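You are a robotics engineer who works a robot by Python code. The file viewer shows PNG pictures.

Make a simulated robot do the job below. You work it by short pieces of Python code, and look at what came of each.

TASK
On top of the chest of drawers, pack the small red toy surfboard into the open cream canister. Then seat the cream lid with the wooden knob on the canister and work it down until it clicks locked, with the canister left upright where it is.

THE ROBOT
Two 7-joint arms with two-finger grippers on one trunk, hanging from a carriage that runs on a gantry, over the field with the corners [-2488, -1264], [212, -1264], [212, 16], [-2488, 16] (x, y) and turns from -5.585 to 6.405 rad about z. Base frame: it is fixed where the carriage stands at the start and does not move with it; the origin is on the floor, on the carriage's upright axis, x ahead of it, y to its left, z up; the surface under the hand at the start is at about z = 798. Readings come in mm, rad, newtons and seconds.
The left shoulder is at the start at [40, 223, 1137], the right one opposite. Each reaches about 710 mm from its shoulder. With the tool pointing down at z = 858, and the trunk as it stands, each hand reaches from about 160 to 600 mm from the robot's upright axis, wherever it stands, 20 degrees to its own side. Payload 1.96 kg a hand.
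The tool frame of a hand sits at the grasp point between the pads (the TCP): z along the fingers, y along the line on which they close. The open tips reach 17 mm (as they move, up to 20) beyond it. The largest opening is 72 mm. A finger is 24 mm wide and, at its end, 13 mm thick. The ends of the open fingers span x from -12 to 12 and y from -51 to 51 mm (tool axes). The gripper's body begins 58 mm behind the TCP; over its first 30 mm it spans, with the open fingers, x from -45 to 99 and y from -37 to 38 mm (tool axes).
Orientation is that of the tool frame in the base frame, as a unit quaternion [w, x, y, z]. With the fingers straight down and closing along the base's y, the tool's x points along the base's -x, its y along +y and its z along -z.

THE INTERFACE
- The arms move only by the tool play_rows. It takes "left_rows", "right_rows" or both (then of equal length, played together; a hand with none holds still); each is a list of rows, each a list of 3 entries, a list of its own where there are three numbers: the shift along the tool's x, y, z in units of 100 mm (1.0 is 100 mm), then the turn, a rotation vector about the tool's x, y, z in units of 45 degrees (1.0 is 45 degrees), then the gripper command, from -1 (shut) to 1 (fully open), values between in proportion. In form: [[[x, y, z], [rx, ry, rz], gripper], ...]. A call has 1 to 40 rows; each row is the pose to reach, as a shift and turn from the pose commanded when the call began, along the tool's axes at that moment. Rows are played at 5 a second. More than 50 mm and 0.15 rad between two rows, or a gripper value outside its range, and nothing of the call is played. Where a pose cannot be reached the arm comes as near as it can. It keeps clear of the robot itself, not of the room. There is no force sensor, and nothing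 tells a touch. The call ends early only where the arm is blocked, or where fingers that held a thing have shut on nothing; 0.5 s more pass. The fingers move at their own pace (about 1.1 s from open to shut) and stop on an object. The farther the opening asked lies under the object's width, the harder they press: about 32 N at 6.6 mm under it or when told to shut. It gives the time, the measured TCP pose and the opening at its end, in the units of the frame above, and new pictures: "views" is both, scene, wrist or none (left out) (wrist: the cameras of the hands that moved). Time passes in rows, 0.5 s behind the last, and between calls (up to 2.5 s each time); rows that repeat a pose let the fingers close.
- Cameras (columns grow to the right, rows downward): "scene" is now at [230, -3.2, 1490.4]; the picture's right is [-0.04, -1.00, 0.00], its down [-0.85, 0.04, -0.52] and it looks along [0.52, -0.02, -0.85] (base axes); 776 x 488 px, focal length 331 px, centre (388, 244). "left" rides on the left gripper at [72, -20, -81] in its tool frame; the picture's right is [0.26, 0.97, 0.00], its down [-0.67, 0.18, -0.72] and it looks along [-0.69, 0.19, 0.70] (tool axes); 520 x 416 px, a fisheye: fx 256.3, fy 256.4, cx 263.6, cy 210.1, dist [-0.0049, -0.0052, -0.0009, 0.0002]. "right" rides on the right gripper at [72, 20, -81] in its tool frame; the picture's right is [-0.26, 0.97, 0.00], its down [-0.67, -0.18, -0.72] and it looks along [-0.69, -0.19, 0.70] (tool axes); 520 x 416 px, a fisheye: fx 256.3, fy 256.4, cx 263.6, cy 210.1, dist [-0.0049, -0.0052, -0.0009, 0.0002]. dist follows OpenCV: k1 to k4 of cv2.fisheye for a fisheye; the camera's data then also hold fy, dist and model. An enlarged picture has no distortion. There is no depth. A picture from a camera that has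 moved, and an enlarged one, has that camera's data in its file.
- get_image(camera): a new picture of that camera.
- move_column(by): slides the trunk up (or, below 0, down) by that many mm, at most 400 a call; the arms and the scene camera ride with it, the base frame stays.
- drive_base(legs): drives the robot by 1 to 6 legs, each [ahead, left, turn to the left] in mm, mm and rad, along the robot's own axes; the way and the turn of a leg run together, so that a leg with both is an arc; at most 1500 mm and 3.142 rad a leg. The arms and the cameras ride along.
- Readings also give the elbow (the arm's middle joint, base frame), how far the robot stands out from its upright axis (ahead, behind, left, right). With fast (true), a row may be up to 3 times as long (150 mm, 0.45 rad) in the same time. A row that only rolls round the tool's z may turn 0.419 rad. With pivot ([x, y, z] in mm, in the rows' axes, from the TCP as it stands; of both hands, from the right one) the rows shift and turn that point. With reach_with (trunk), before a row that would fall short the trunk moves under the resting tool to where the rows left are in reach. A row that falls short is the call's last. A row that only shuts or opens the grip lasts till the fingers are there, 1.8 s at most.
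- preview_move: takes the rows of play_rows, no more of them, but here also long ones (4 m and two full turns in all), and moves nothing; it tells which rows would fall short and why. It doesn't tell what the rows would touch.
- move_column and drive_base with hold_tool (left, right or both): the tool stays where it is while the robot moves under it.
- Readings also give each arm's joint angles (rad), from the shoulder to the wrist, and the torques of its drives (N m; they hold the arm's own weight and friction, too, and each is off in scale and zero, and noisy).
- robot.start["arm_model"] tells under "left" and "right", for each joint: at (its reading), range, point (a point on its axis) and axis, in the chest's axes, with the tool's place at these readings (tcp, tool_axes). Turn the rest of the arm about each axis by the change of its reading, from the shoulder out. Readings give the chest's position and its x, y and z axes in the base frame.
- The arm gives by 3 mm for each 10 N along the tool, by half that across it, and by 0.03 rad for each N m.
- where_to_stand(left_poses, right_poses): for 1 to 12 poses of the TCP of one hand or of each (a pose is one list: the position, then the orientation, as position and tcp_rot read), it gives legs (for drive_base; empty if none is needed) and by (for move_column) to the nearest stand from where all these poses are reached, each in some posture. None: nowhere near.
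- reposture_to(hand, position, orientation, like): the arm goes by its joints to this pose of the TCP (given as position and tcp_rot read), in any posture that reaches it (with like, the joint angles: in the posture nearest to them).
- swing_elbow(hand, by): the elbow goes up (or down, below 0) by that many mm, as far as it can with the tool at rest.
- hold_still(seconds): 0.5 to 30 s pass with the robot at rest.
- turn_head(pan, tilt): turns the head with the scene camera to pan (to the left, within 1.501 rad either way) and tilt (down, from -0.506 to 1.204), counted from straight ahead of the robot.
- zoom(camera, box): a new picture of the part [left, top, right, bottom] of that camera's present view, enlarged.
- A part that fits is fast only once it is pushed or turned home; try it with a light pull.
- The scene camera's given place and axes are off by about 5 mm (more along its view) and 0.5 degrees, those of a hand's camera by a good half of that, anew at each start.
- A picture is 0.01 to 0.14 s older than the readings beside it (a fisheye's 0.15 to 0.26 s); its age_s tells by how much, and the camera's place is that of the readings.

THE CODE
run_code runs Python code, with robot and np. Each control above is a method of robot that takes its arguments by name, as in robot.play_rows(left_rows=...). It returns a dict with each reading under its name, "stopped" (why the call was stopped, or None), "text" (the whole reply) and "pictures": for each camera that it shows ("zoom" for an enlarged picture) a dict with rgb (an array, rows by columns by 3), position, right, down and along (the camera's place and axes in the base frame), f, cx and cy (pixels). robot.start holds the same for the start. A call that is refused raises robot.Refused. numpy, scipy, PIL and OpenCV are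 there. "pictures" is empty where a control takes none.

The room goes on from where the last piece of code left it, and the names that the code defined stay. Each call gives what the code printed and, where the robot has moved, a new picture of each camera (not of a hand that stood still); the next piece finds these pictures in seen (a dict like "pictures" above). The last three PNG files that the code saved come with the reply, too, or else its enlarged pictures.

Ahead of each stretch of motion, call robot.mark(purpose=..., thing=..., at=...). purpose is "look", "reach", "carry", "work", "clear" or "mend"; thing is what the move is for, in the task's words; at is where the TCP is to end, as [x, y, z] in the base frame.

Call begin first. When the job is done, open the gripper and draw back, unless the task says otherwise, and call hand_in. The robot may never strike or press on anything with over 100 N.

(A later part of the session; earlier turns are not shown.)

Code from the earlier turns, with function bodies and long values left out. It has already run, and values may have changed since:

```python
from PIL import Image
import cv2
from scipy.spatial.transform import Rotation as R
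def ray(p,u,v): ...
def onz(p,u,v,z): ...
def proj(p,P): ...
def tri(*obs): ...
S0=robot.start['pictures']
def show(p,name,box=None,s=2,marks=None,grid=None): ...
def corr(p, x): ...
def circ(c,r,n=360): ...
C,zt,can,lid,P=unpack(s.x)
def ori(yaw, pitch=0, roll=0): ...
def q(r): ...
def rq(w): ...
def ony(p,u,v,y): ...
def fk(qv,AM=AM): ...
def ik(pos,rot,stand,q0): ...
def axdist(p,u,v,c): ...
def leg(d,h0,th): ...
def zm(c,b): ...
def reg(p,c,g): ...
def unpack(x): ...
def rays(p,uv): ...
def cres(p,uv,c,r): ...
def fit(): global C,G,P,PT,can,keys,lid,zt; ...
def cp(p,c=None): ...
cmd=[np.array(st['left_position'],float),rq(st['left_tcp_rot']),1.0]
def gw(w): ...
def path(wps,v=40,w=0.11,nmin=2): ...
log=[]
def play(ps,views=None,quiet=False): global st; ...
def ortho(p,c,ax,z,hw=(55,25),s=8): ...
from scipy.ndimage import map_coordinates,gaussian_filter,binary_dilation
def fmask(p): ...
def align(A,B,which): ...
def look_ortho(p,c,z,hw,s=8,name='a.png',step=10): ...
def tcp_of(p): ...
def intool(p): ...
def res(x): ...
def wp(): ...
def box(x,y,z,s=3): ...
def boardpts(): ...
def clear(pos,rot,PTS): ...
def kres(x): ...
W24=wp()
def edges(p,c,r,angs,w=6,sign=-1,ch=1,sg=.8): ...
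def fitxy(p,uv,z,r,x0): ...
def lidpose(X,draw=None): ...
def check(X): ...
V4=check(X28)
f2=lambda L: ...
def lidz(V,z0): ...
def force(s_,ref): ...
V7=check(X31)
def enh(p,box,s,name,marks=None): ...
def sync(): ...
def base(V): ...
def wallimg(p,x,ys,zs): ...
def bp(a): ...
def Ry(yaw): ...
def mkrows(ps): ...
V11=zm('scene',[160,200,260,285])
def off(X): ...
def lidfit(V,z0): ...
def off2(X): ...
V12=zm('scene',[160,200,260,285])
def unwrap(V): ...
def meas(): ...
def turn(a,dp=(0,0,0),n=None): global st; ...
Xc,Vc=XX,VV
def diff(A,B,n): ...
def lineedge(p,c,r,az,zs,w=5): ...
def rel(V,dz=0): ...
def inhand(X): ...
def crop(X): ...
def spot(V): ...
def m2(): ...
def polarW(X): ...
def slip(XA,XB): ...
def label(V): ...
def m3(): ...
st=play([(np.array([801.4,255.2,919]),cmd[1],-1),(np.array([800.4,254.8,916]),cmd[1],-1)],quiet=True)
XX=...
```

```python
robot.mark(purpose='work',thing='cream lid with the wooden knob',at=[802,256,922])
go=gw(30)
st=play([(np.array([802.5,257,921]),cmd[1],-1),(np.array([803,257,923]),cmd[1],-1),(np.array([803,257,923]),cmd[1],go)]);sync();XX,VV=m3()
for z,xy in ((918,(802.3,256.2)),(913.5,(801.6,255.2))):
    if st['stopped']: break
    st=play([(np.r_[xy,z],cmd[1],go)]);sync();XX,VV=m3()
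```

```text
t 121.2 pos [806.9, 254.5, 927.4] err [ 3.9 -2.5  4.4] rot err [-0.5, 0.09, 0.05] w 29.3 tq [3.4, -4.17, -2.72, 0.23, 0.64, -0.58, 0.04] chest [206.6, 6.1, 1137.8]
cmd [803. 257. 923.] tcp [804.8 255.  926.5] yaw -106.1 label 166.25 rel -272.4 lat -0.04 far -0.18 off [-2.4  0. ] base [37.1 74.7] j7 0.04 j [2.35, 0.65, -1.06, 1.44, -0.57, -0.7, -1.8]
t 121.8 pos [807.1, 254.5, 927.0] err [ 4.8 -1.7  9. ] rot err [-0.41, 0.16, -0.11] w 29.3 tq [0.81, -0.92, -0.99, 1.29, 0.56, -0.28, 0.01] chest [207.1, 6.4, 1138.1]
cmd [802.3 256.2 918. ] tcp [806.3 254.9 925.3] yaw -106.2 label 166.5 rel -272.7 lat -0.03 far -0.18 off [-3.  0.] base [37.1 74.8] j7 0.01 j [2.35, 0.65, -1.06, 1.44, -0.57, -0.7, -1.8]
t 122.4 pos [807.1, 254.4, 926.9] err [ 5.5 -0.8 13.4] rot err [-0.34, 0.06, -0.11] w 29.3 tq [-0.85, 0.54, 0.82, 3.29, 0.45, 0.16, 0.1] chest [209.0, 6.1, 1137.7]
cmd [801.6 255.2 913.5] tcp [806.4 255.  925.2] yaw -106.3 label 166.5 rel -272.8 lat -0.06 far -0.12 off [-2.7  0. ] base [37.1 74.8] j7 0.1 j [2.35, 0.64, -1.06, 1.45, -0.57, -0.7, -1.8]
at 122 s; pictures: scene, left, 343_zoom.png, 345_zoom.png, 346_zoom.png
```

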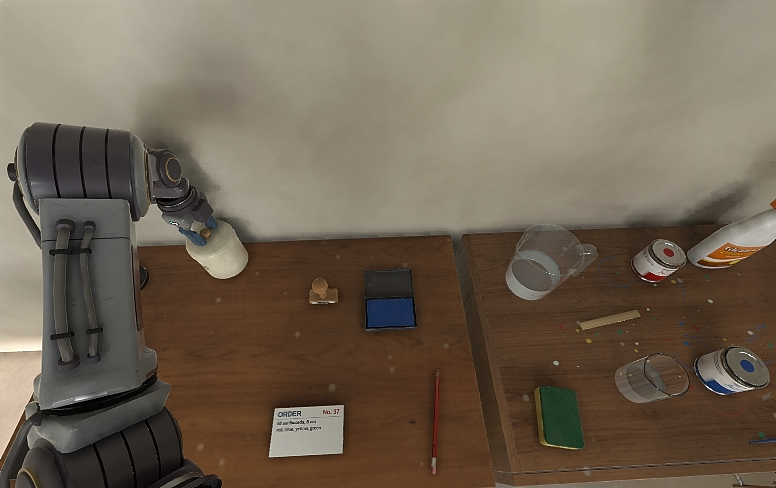

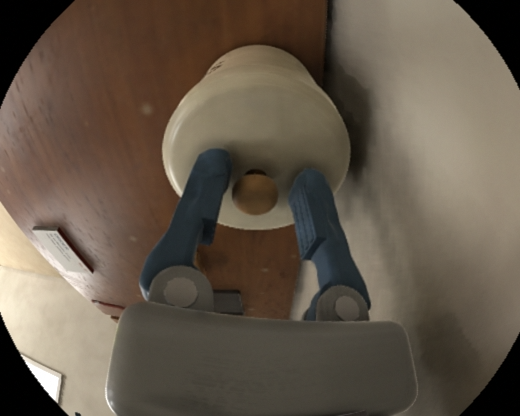

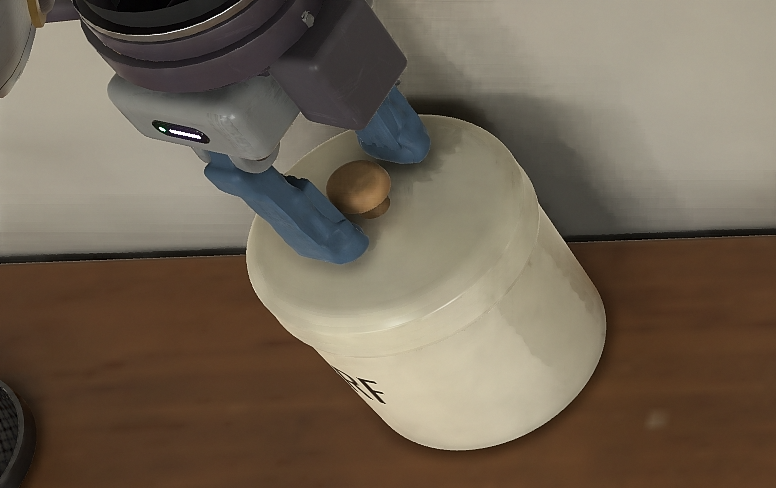

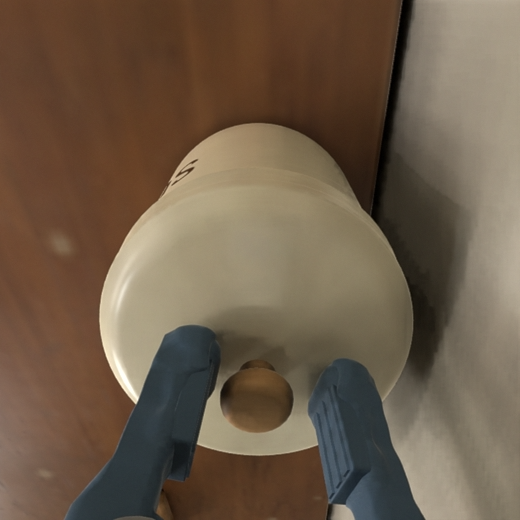

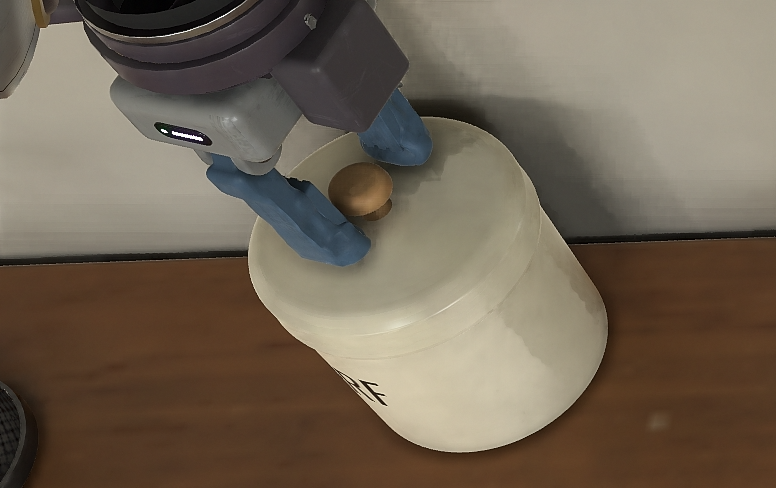

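```python
st=play([(np.array([800.6,253.8,903.5]),cmd[1],go)],quiet=True);sync();XX,VV=m3()
```

```text
STOPPED t: 123.2
left_position: [806.2, 254.3, 927.7]
left_tcp_rot: [-0.002, 0.799, 0.601, 0.002]
left_gripper_width: 30.0
left_joint angles: [2.351, 0.641, -1.061, 1.445, -0.572, -0.705, -1.791]
left_joint torques: [4.99, -6.95, -1.69, -1.11, -0.3, -0.52, 0.03]
left_elbow: [624.4, 151.7, 1263.0]
right_position: [165.1, -483.6, 1168.4]
right_tcp_rot: [0.001, 0.385, 0.923, 0.001]
right_gripper_width: 72.0
right_joint angles: [2.831, -0.124, -0.955, 1.691, -1.028, -1.19, 0.072]
right_joint torques: [7.04, -2.12, -1.93, -5.78, 0.02, -0.16, -0.05]
right_elbow: [150.3, -238.9, 1381.3]
left joints allow a turn about the tool's z of: [1.745, -5.76]
trunk travel left (down, up): [-462.0, 378.0]
robot x, y, heading: [204.8, 4.1, -0.794]
stands out: [365.0, 94.0, 679.0, 425.0]
chest position: [206.2, 7.1, 1137.2]
chest axes: [[0.7032, -0.711, 0.0004], [0.711, 0.7032, 0.001], [-0.001, -0.0005, 1.0]]
head pan, tilt: [0.749, 0.998]
stopped in row 1 (left hand): the arm was blocked; the commanded pose is now the measured one
cmd [806.2 254.3 927.7] tcp [805.9 254.9 927.8] yaw -106.1 label 166.25 rel -272.4 lat -0.06 far -0.2 off [-2.3 -0.2] base [37.1 74.8] j7 0.03 j [2.35, 0.64, -1.06, 1.44, -0.57, -0.7, -1.79]
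at 123 s; pictures: scene, 349_zoom.png, 350_zoom.png
```

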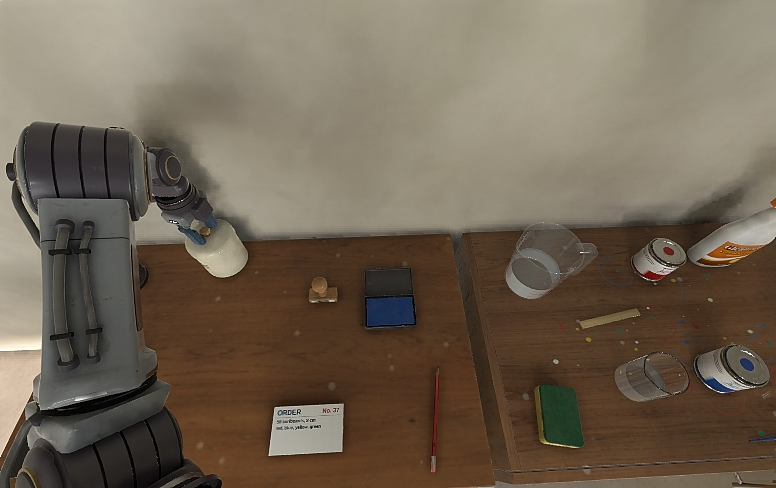

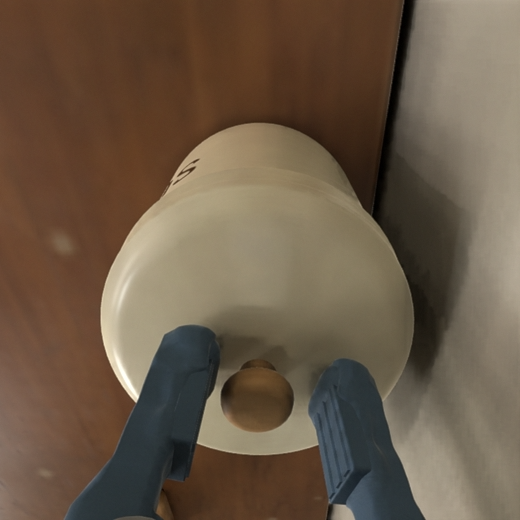

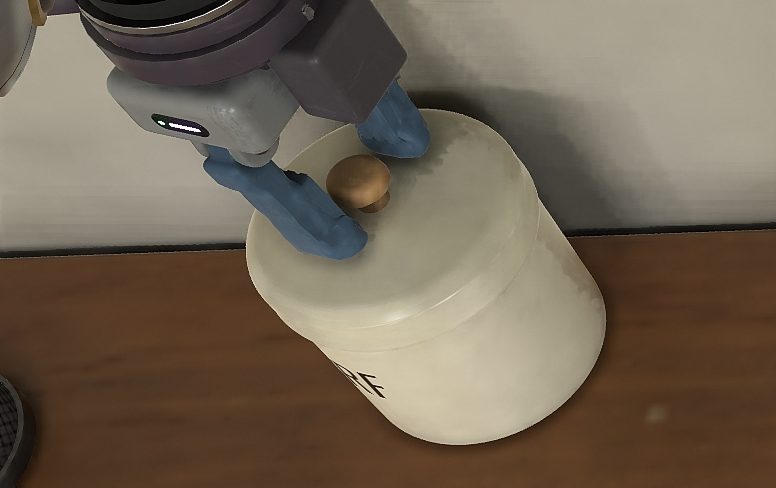

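```python
def prof(V,r,zs,az0=215,da=12,c=None):
    p=cp(V,0);c=base(V) if c is None else c
    A,Z=np.meshgrid(np.radians(np.arange(az0-da,az0+da,.3)),zs)
    uv=proj(p,np.c_[c[0]+r*np.cos(A).ravel(),c[1]+r*np.sin(A).ravel(),Z.ravel()])
    return map_coordinates(V['rgb'][...,1].astype(float),[uv[:,1],uv[:,0]],order=3).reshape(A.shape)
zs=np.arange(930,790,-.125)
ims=[prof(V,r,zs,da=25) for V,r in ((V11,47.5),(V4,47.5),(V12,47.5),(VV,50.3),(V7,50.3))]
im=np.clip(np.hstack(ims),0,255).astype(np.uint8);im=np.ascontiguousarray(np.dstack([im]*3))
for z in range(795,930,5):
    y_=int((930-z)*8);im[y_,::12]=(255,0,0);cv2.putText(im,str(z),(2,y_-2),0,.4,(0,0,255))
Image.fromarray(im).save('a.png')
p=cp(VV,0);c=base(VV);v=c-p['position'][:2];az=np.arctan2(v[1],v[0]);b=np.arcsin(48/np.linalg.norm(v));print(p['position'],np.degrees(az))
for zz in (np.arange(806,815,.5),np.arange(825,840,.5),np.arange(850,860,.5)): print(lineedge(p,c,47.5,az+np.pi/2+b,zz),lineedge(p,c,47.5,az-np.pi/2-b,zz))
show(W24,'b.png',[385,130,520,305],6,marks=[(proj(cp(W24),circ(np.r_[can[:2],z],47.5,180)),(255,0,0)) for z in (zt,can[2])])
```

```text
[ 386.9 -111.2 1491.8] 41.326955207202495
48.2 48.230000000000004
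46.230000000000004 48.300000000000004
48.2 48.28
at 123 s; pictures: a.png, b.png
```

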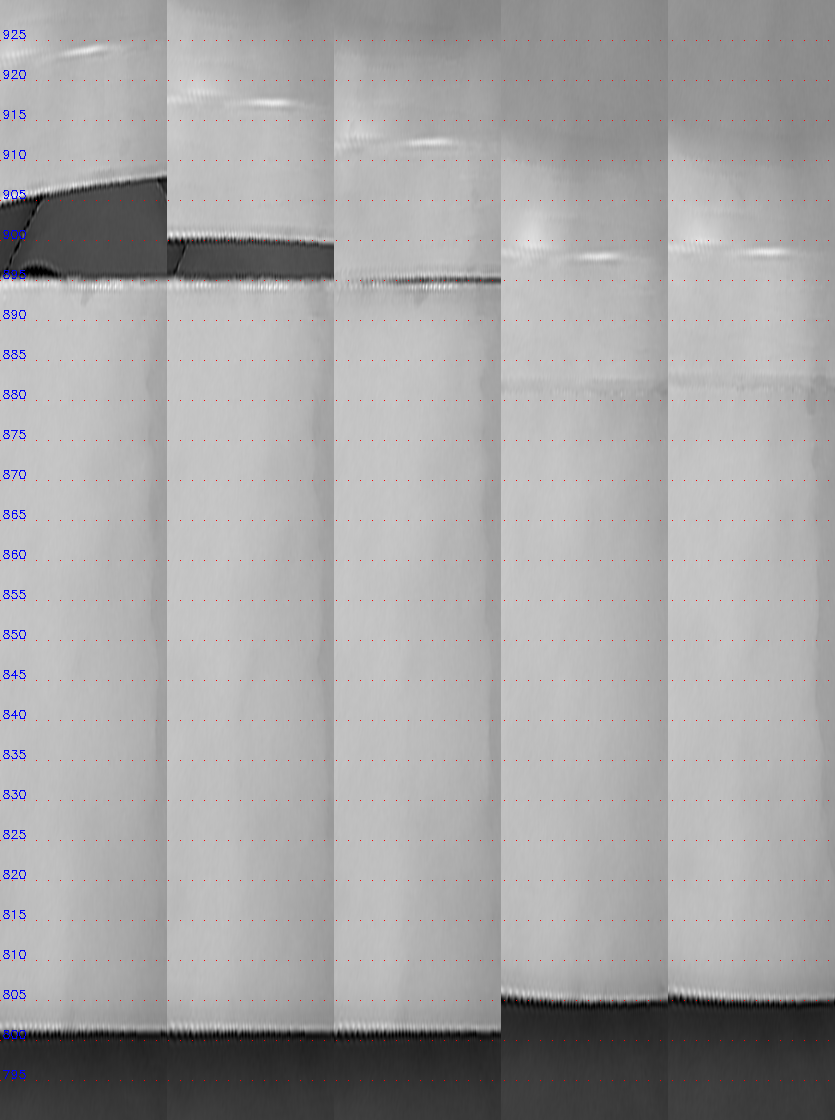

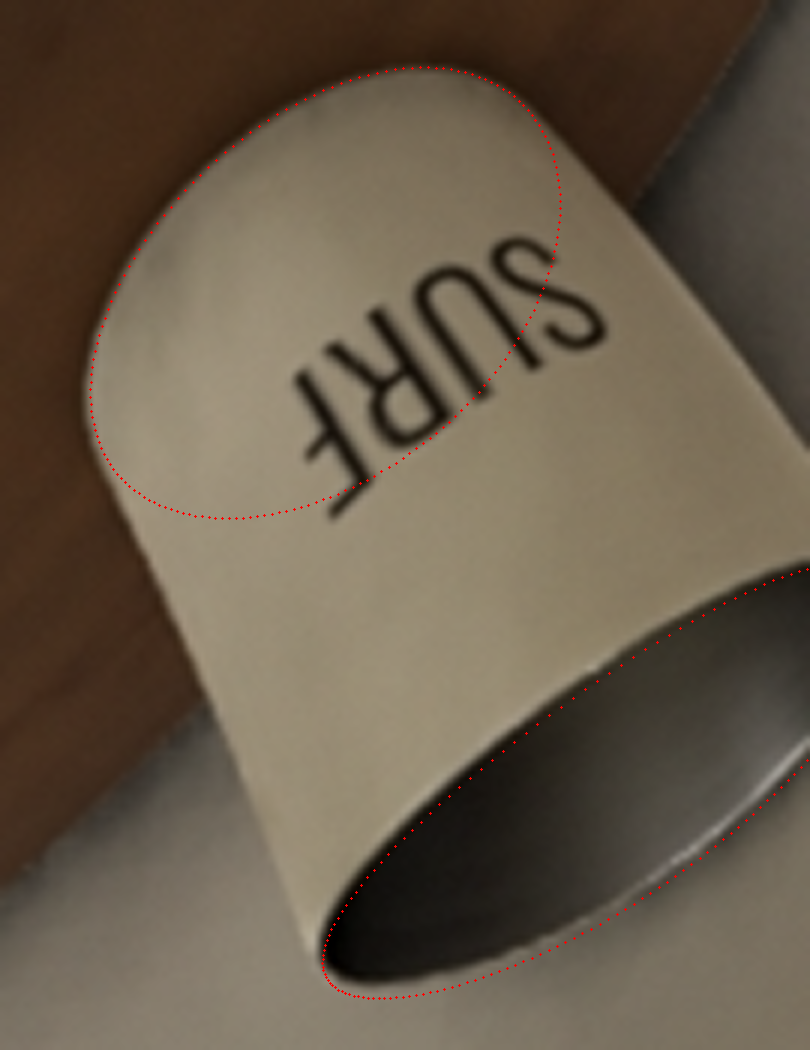

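```python
p0=cmd[0].copy();r0=cmd[1]
robot.mark(purpose='clear',thing='cream lid with the wooden knob',at=[720,255,1020])
first=[(p0+[-1,0,3],r0,gw(38)),(p0+[-1.5,0,12],r0,gw(44)),(p0+[-2,0,32],r0,gw(48)),(p0+[-12,0,58],r0,gw(54)),(p0+[-38,0,78],r0,gw(64)),(p0+[-68,0,89],r0,1),(np.array([720,255,1020]),r0,1)]
print(robot.preview_move(left_rows=mkrows(first))['text'])
st=play(first);sync()
V,r_,b=m2();print(r_)
Xe=zm('left',[230,20,470,240])
```

```text
every row is in reach
t 125.2 pos [716.6, 254.3, 1016.3] err [-3.4 -0.7 -3.7] rot err [-0.05, -0.32, -0.0] w 72.2 tq [4.97, -8.14, -3.18, -3.5, 0.1, -0.01, 0.04] chest [206.2, 5.7, 1137.7]
cmd [ 720.  255. 1020.] tcp [716.6, 254.3, 1016.3] fkz -121.3 F [ 3.5 -4.3  4.4] lat -0.07 far -0.19 base [37.06, 74.78] label 166.5
[-0.03, -0.09, -0.16, 50.34, -0.19]
at 125 s; pictures: scene, left, 354_zoom.png, 355_zoom.png
```

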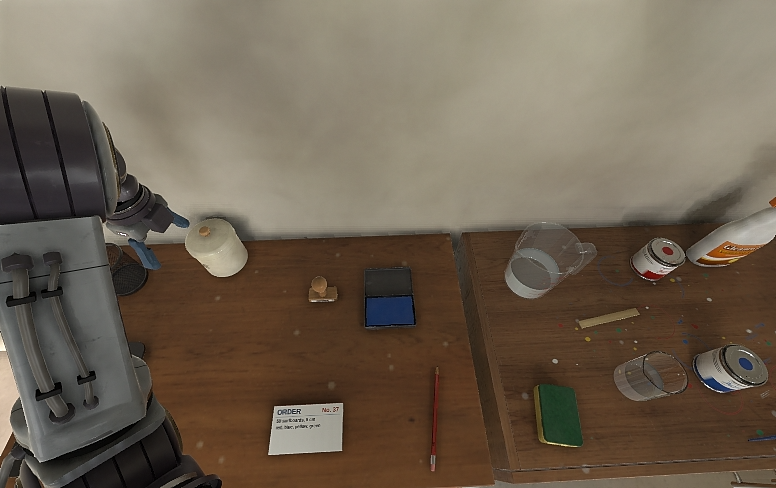

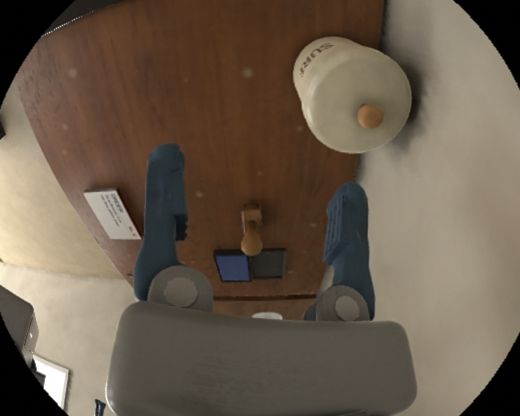

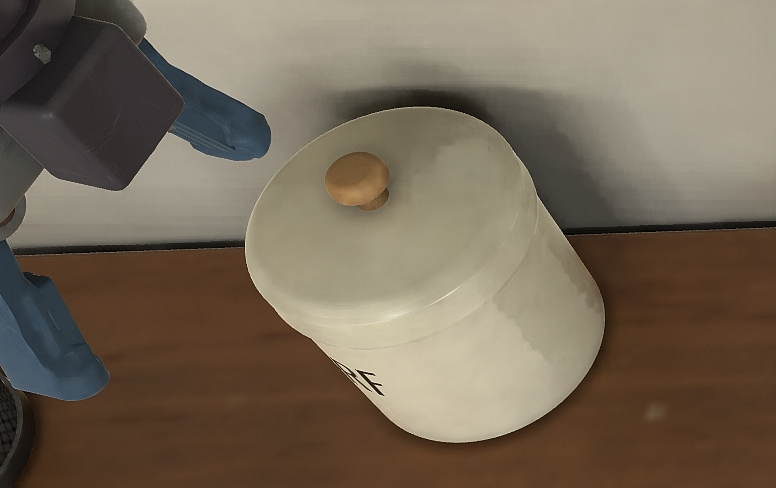

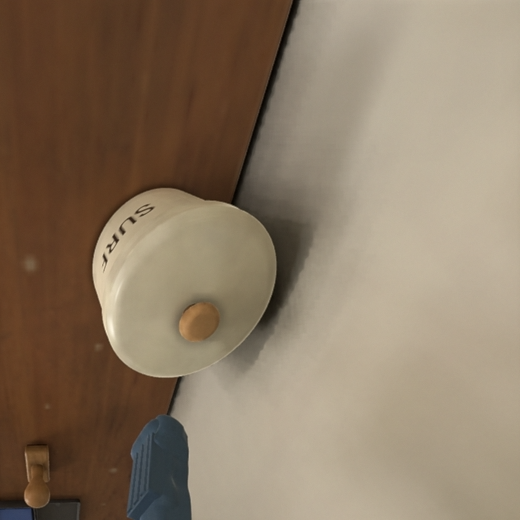

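```python
r0=ori(-100)
robot.mark(purpose='reach',thing='cream lid with the wooden knob',at=[804,255.5,929])
ps=path([([785,255.5,992],r0,gw(44)),([804.5,255.8,960],r0,gw(38)),([805,255.8,934],r0,gw(38))],v=30)
st=play(ps);sync();XX,VV=m3();print(np.degrees(tcp_of(XX)[1].apply([0,0,1])[:2]))
```

```text
t 127.2 pos [802.2, 253.8, 930.9] err [-2.8 -2.  -3.1] rot err [-0.16, 0.01, -0.39] w 37.8 tq [6.51, -8.34, -2.47, -4.03, 0.16, 0.14, 0.05] chest [206.1, 5.7, 1137.7]
cmd [805.  255.8 934. ] tcp [801.3 255.1 930.5] yaw -100.3 label 166.25 rel -266.6 lat -0.08 far -0.12 off [2.5 0.7] base [37.  74.7] j7 0.05 j [2.37, 0.64, -1.08, 1.46, -0.57, -0.71, -1.7]
[-0.1  0. ]
at 127 s; pictures: scene, left, 358_zoom.png, 359_zoom.png
```

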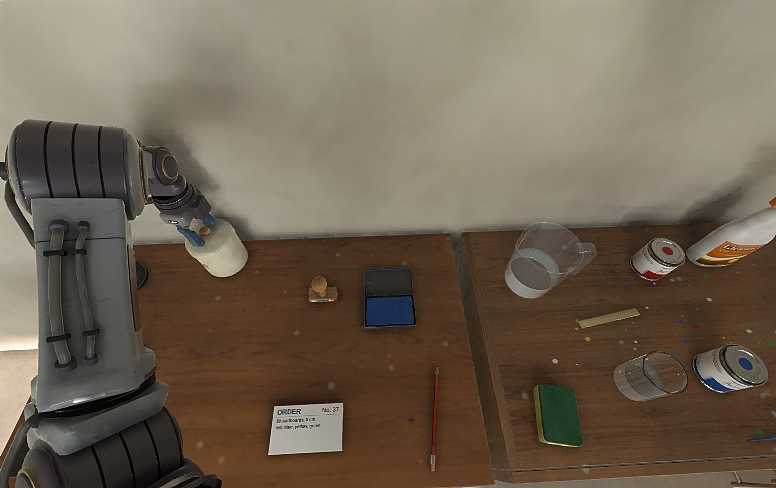

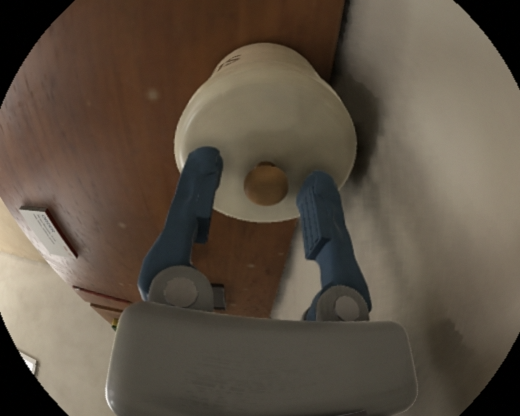

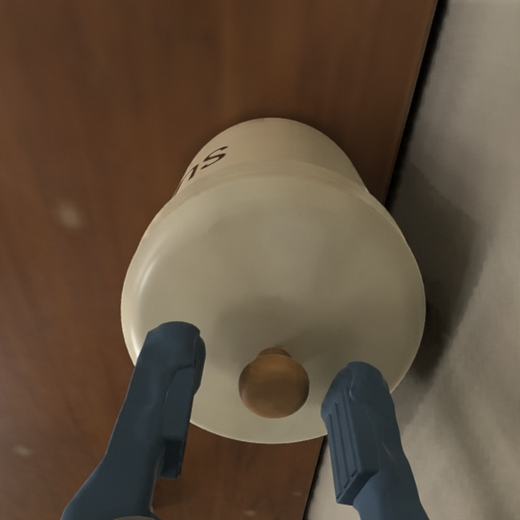

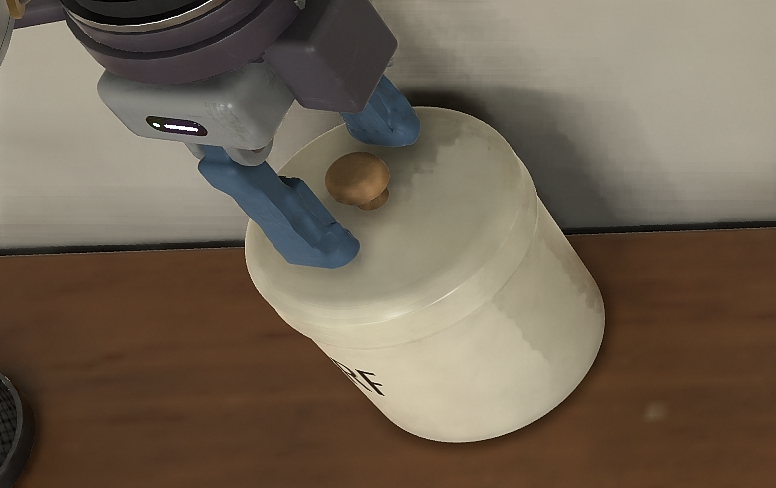

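```python
p1=cmd[0]+[2.5,.7,-2.8]
st=play([(p1,cmd[1],gw(30)),(p1,cmd[1],gw(24))],quiet=True);sync();XX,VV=m3()
d=off2(XX);p1=p1+np.r_[d,0]
st=play([(p1,cmd[1],gw(17.5))]);sync();XX,VV=m3()
```

```text
cmd [807.5 256.5 931.2] tcp [805.1 254.8 928.2] yaw -100.4 label 166.25 rel -266.6 lat -0.07 far -0.17 off [-0.9  0.3] base [37.1 74.7] j7 0.05 j [2.36, 0.65, -1.06, 1.44, -0.57, -0.72, -1.7]
t 128.7 pos [803.1, 255.1, 929.7] err [-3.5 -1.7 -1.5] rot err [-0.09, -0.07, -0.39] w 18.5 tq [6.98, -9.09, -2.54, -3.48, 0.14, -0.04, 0.07] chest [206.2, 5.6, 1137.7]
cmd [806.6 256.8 931.2] tcp [804.6 255.4 928.3] yaw -100.2 label 166.5 rel -266.7 lat 0.33 far 0.65 off [ 0.4 -0.8] base [37.1 74.8] j7 0.07 j [2.36, 0.65, -1.07, 1.45, -0.57, -0.71, -1.7]
at 129 s; pictures: scene, left, 363_zoom.png, 365_zoom.png, 366_zoom.png
```

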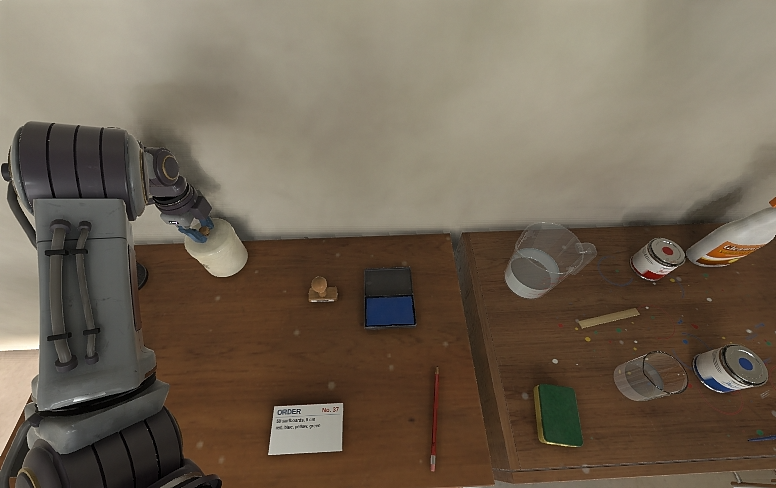

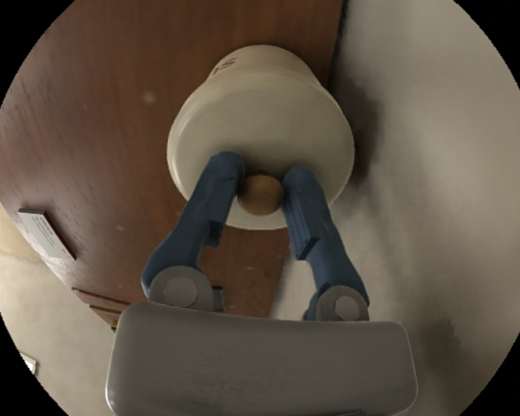

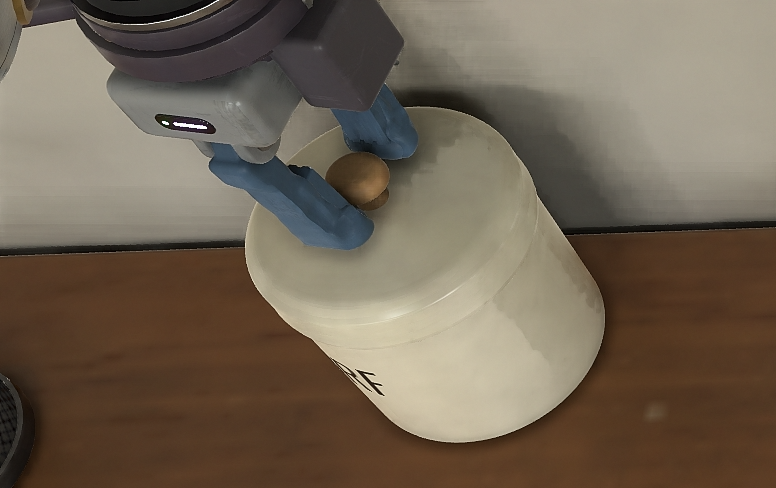

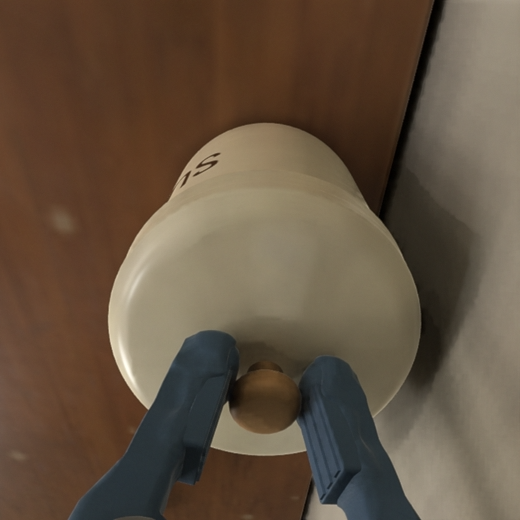

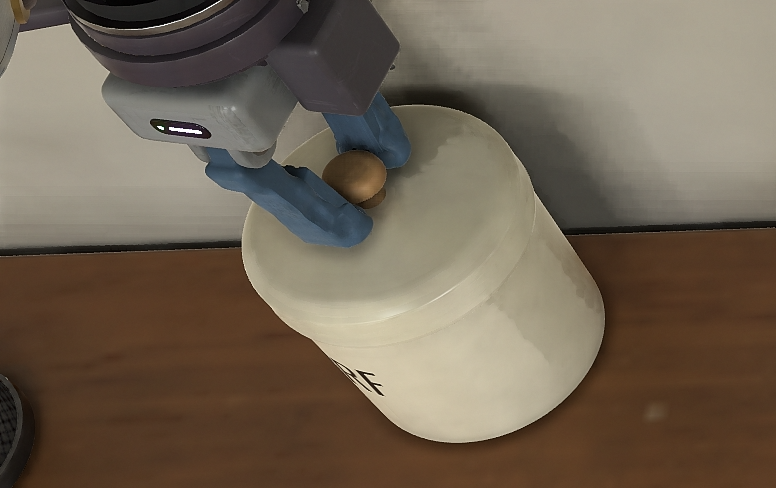

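```python
pc=cmd[0][:2]+[.3,-.4];Rc=cmd[1]
robot.mark(purpose='mend',thing='cream lid with the wooden knob',at=[float(pc[0]),float(pc[1]),946])
st=play([(np.r_[pc,z],Rc,-1) for z in (934,944,958,968,968,958,949.5)]);sync()
XX=zm('left',[140,20,380,260]);VV=zm('scene',[160,200,260,285]);T,Tr=tcp_of(XX)
print(T,off2(XX),np.degrees(Tr.apply([0,0,1])[:2]),inhand(XX),rel(VV,T[2]-926.3),base(VV)-spot(VV))
```

```text
t 130.6 pos [803.8, 255.4, 947.4] err [-3.1 -1.  -2.1] rot err [-0.16, 0.01, -0.39] w 17.2 tq [6.49, -8.88, -2.32, -3.85, 0.18, 0.1, 0.04] chest [206.1, 5.7, 1137.7]
[805.2 255.1 946.8] [ 0.3 -0.5] [0.1 0. ] [(0.24, 0.39), (-2.42, 1.73), (1.19, 0.69)] [-0.02, -0.11, -0.55, 50.39, 0.47] [37.  74.7]
at 131 s; pictures: scene, left, 369_zoom.png, 370_zoom.png
```

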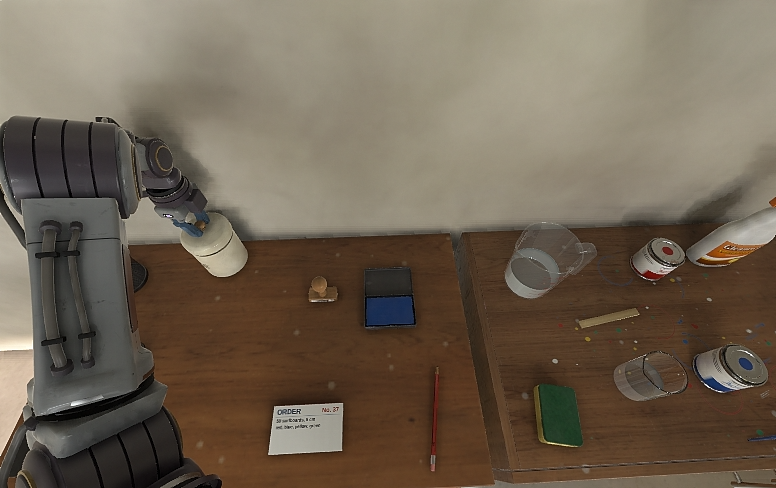

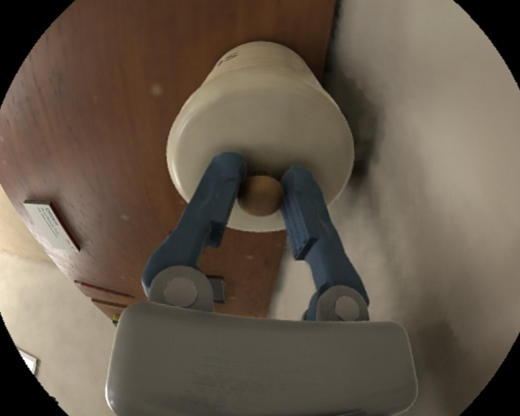

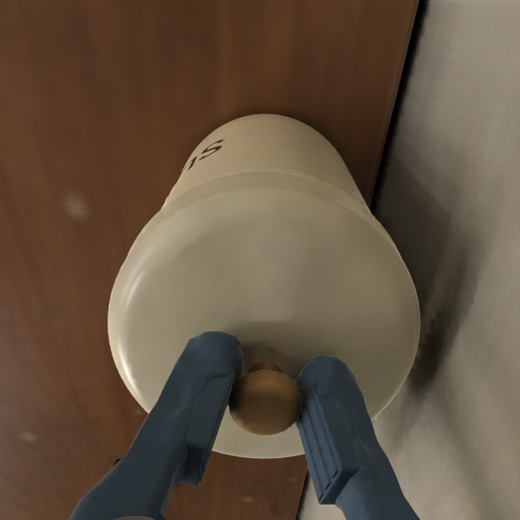

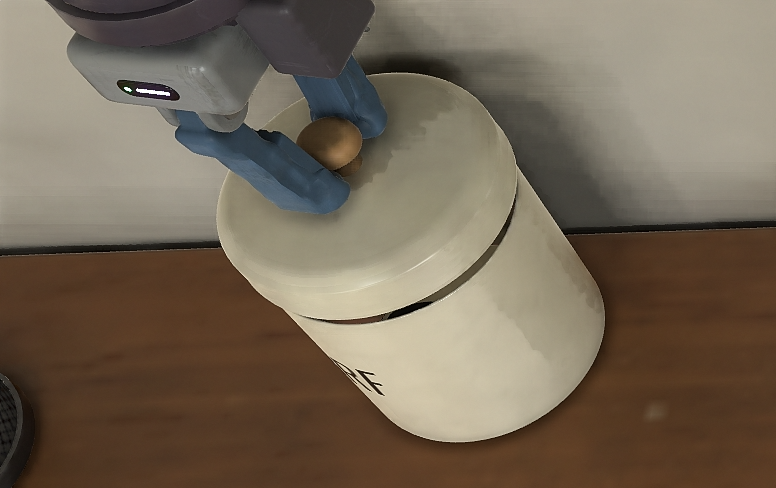

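```python
tq0=np.array(st['left_joint torques']);Rc=R.from_rotvec(np.radians([.8,0,0]))*Rc;pc=pc+[-.3,0]
robot.mark(purpose='work',thing='cream lid with the wooden knob',at=[804,255.5,925])
st=play([(np.r_[pc,z],Rc,-1) for z in (947,943,939,935.5,933)],quiet=True);sync();V,r_,b=m2()
for z in (931.5,930,928.5,927,925.5):
    if st['stopped']: break
    st=play([(np.r_[pc,z],Rc,-1)],quiet=True);sync();V,r_,b=m2()
```

```text
cmd [806.6 256.4 933. ] tcp [802.9, 255.5, 928.1] fkz -209.0 F [ 0.2 -0.7  1. ] lat 0.18 far 1.47 base [37.0, 74.74] label 166.25
cmd [806.6 256.4 931.5] tcp [804.0, 255.6, 927.7] fkz -210.3 F [-0.4 -0.7  1.4] lat 0.26 far 0.67 base [37.07, 74.73] label 166.25
cmd [806.6 256.4 930. ] tcp [804.1, 255.4, 927.2] fkz -211.1 F [-0.4  0.8  1.1] lat 0.18 far 0.5 base [37.05, 74.73] label 166.25
cmd [806.6 256.4 928.5] tcp [803.2, 255.9, 926.7] fkz -211.3 F [-1.  -1.5  5.9] lat -0.35 far 0.51 base [37.06, 74.73] label 166.5
cmd [806.6 256.4 927. ] tcp [803.8, 254.8, 927.0] fkz -212.1 F [ 0.4 -0.   5.3] lat -0.33 far 0.3 base [37.02, 74.68] label 166.5
cmd [806.6 256.4 925.5] tcp [803.9, 254.8, 926.9] fkz -212.2 F [-1.5 -3.1 11.9] lat -0.1 far -0.16 base [36.92, 74.47] label 166.5
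at 134 s; pictures: scene, left, 379_zoom.png, 381_zoom.png, 383_zoom.png
```

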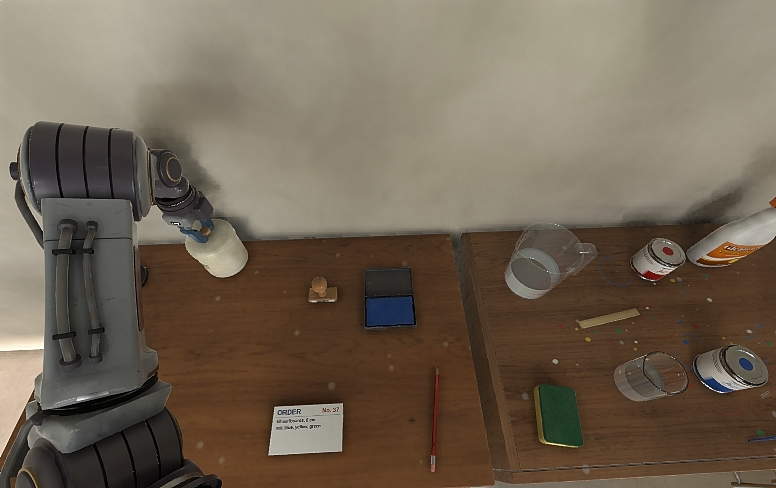

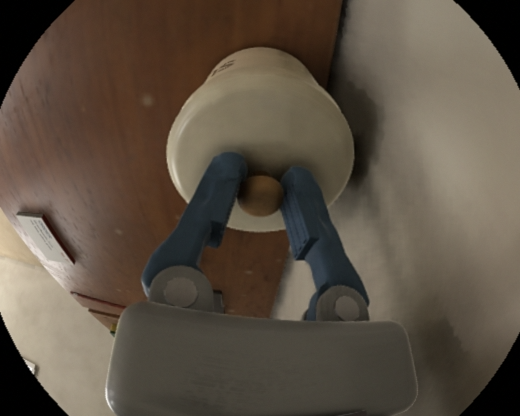

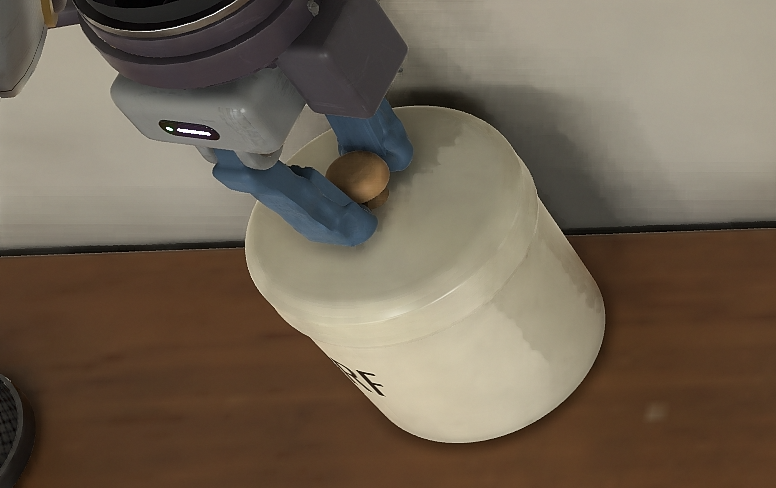

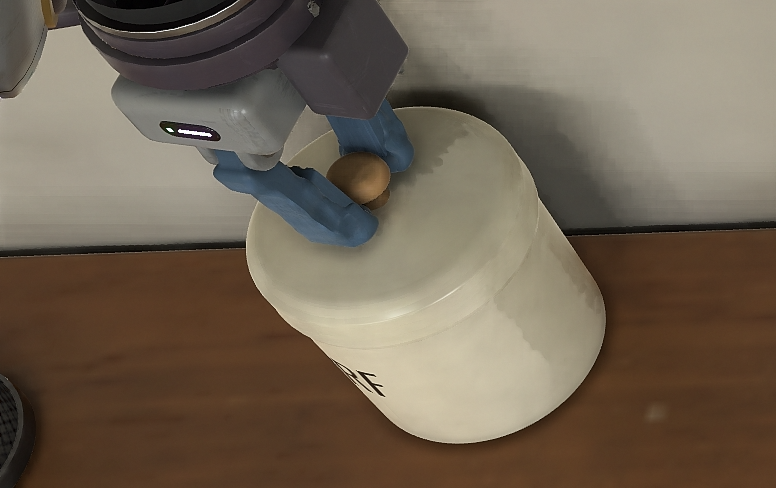

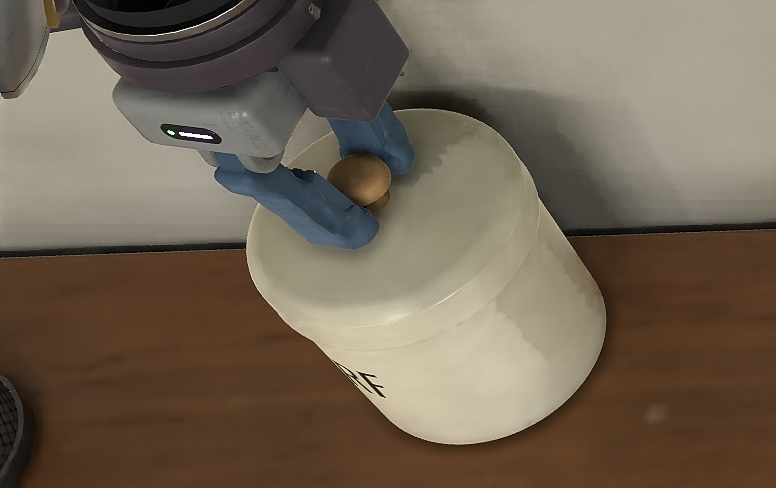

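```python
st=play([(np.r_[pc+[-.6,-.6],922],Rc,-1),(np.r_[pc+[-1,-1],919.5],Rc,-1)],quiet=True);sync();V,r_,b=m2()
if not st['stopped']:
    robot.mark(purpose='clear',thing='cream lid with the wooden knob',at=[710,255,1025])
    p0=np.r_[pc+[-.5,0],926]
    ps=[(p0,Rc,-1),(p0,Rc,gw(34)),(p0+[0,0,6],Rc,gw(40)),(p0+[0,0,16],Rc,gw(44)),(p0+[-1,0,36],Rc,gw(48)),(p0+[-12,0,62],Rc,gw(54)),(p0+[-40,0,82],Rc,gw(64)),(p0+[-74,0,94],Rc,1),(np.array([710,255,1025]),Rc,1)]
    st=play(ps);sync();V,r_,b=m2();print(r_)
Sn2=robot.get_image(camera='scene')['pictures']['scene']
o=[ortho(cp(p_,0),np.array([600,130]),-np.pi/2,zt,hw=(450,290),s=1) for p_ in (S0['scene'],Sn2)]
Image.fromarray(np.vstack(o)).save('a.png');Image.fromarray(V['rgb']).save('b.png')
```

```text
cmd [805.6 255.4 919.5] tcp [804.0, 254.8, 926.7] fkz -213.3 F [-2.3 -2.5 24.6] lat -0.1 far -0.15 base [37.04, 74.51] label 166.5
t 137.5 pos [710.2, 253.4, 1022.3] err [ 0.2 -1.6 -2.7] rot err [-0.17, -0.22, -0.14] w 72.0 tq [5.18, -8.11, -2.93, -3.75, 0.07, 0.01, 0.04] chest [205.4, 6.5, 1138.4]
cmd [ 710.  255. 1025.] tcp [710.2, 253.4, 1022.3] fkz -116.7 F [ 1.6 -1.7  2.8] lat -0.09 far -0.18 base [37.03, 74.54] label 166.5
[-0.02, -0.09, -0.18, 50.34, -0.18]
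at 138 s; pictures: scene, left, a.png, b.png
```

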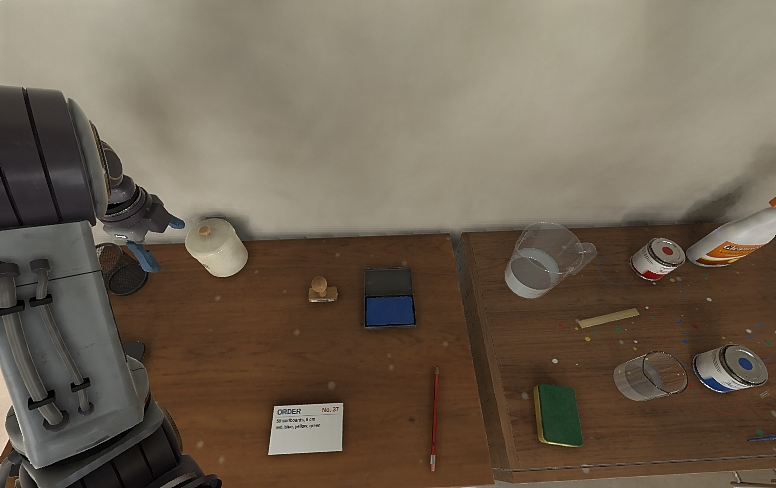

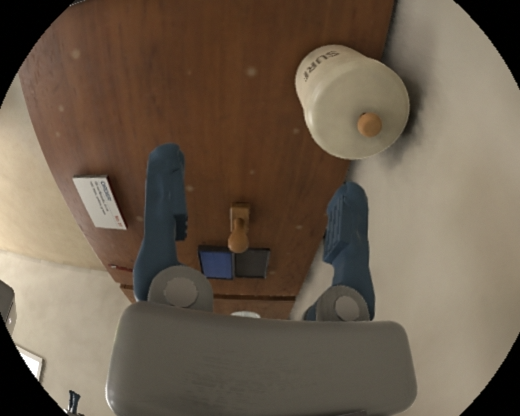

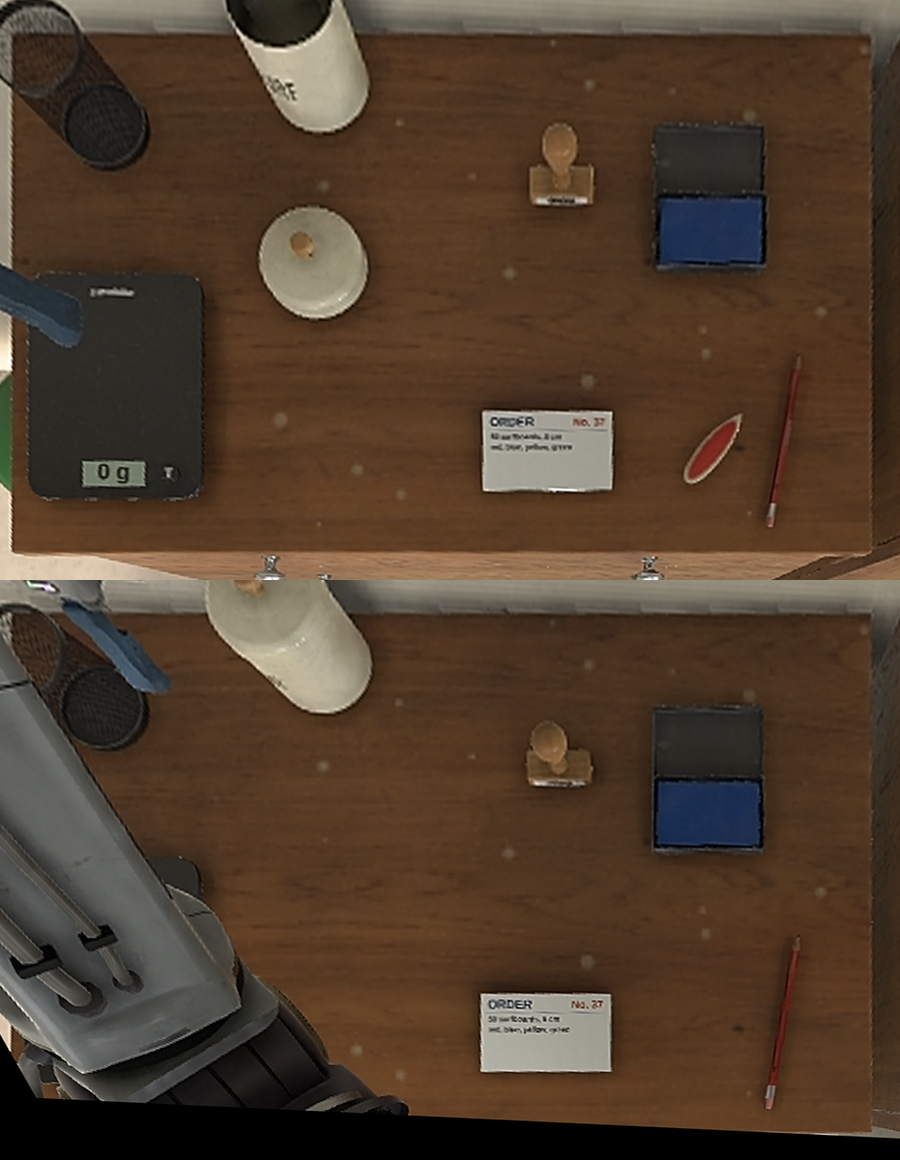

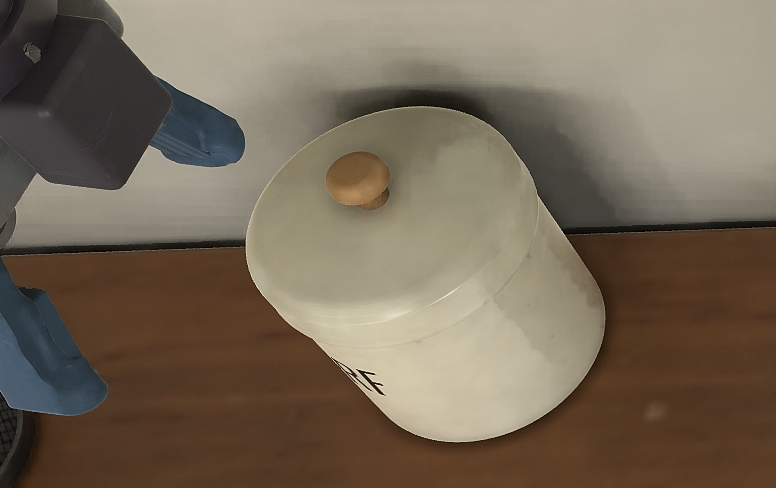

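Request:
hand_in()

```text
Handed in.
```

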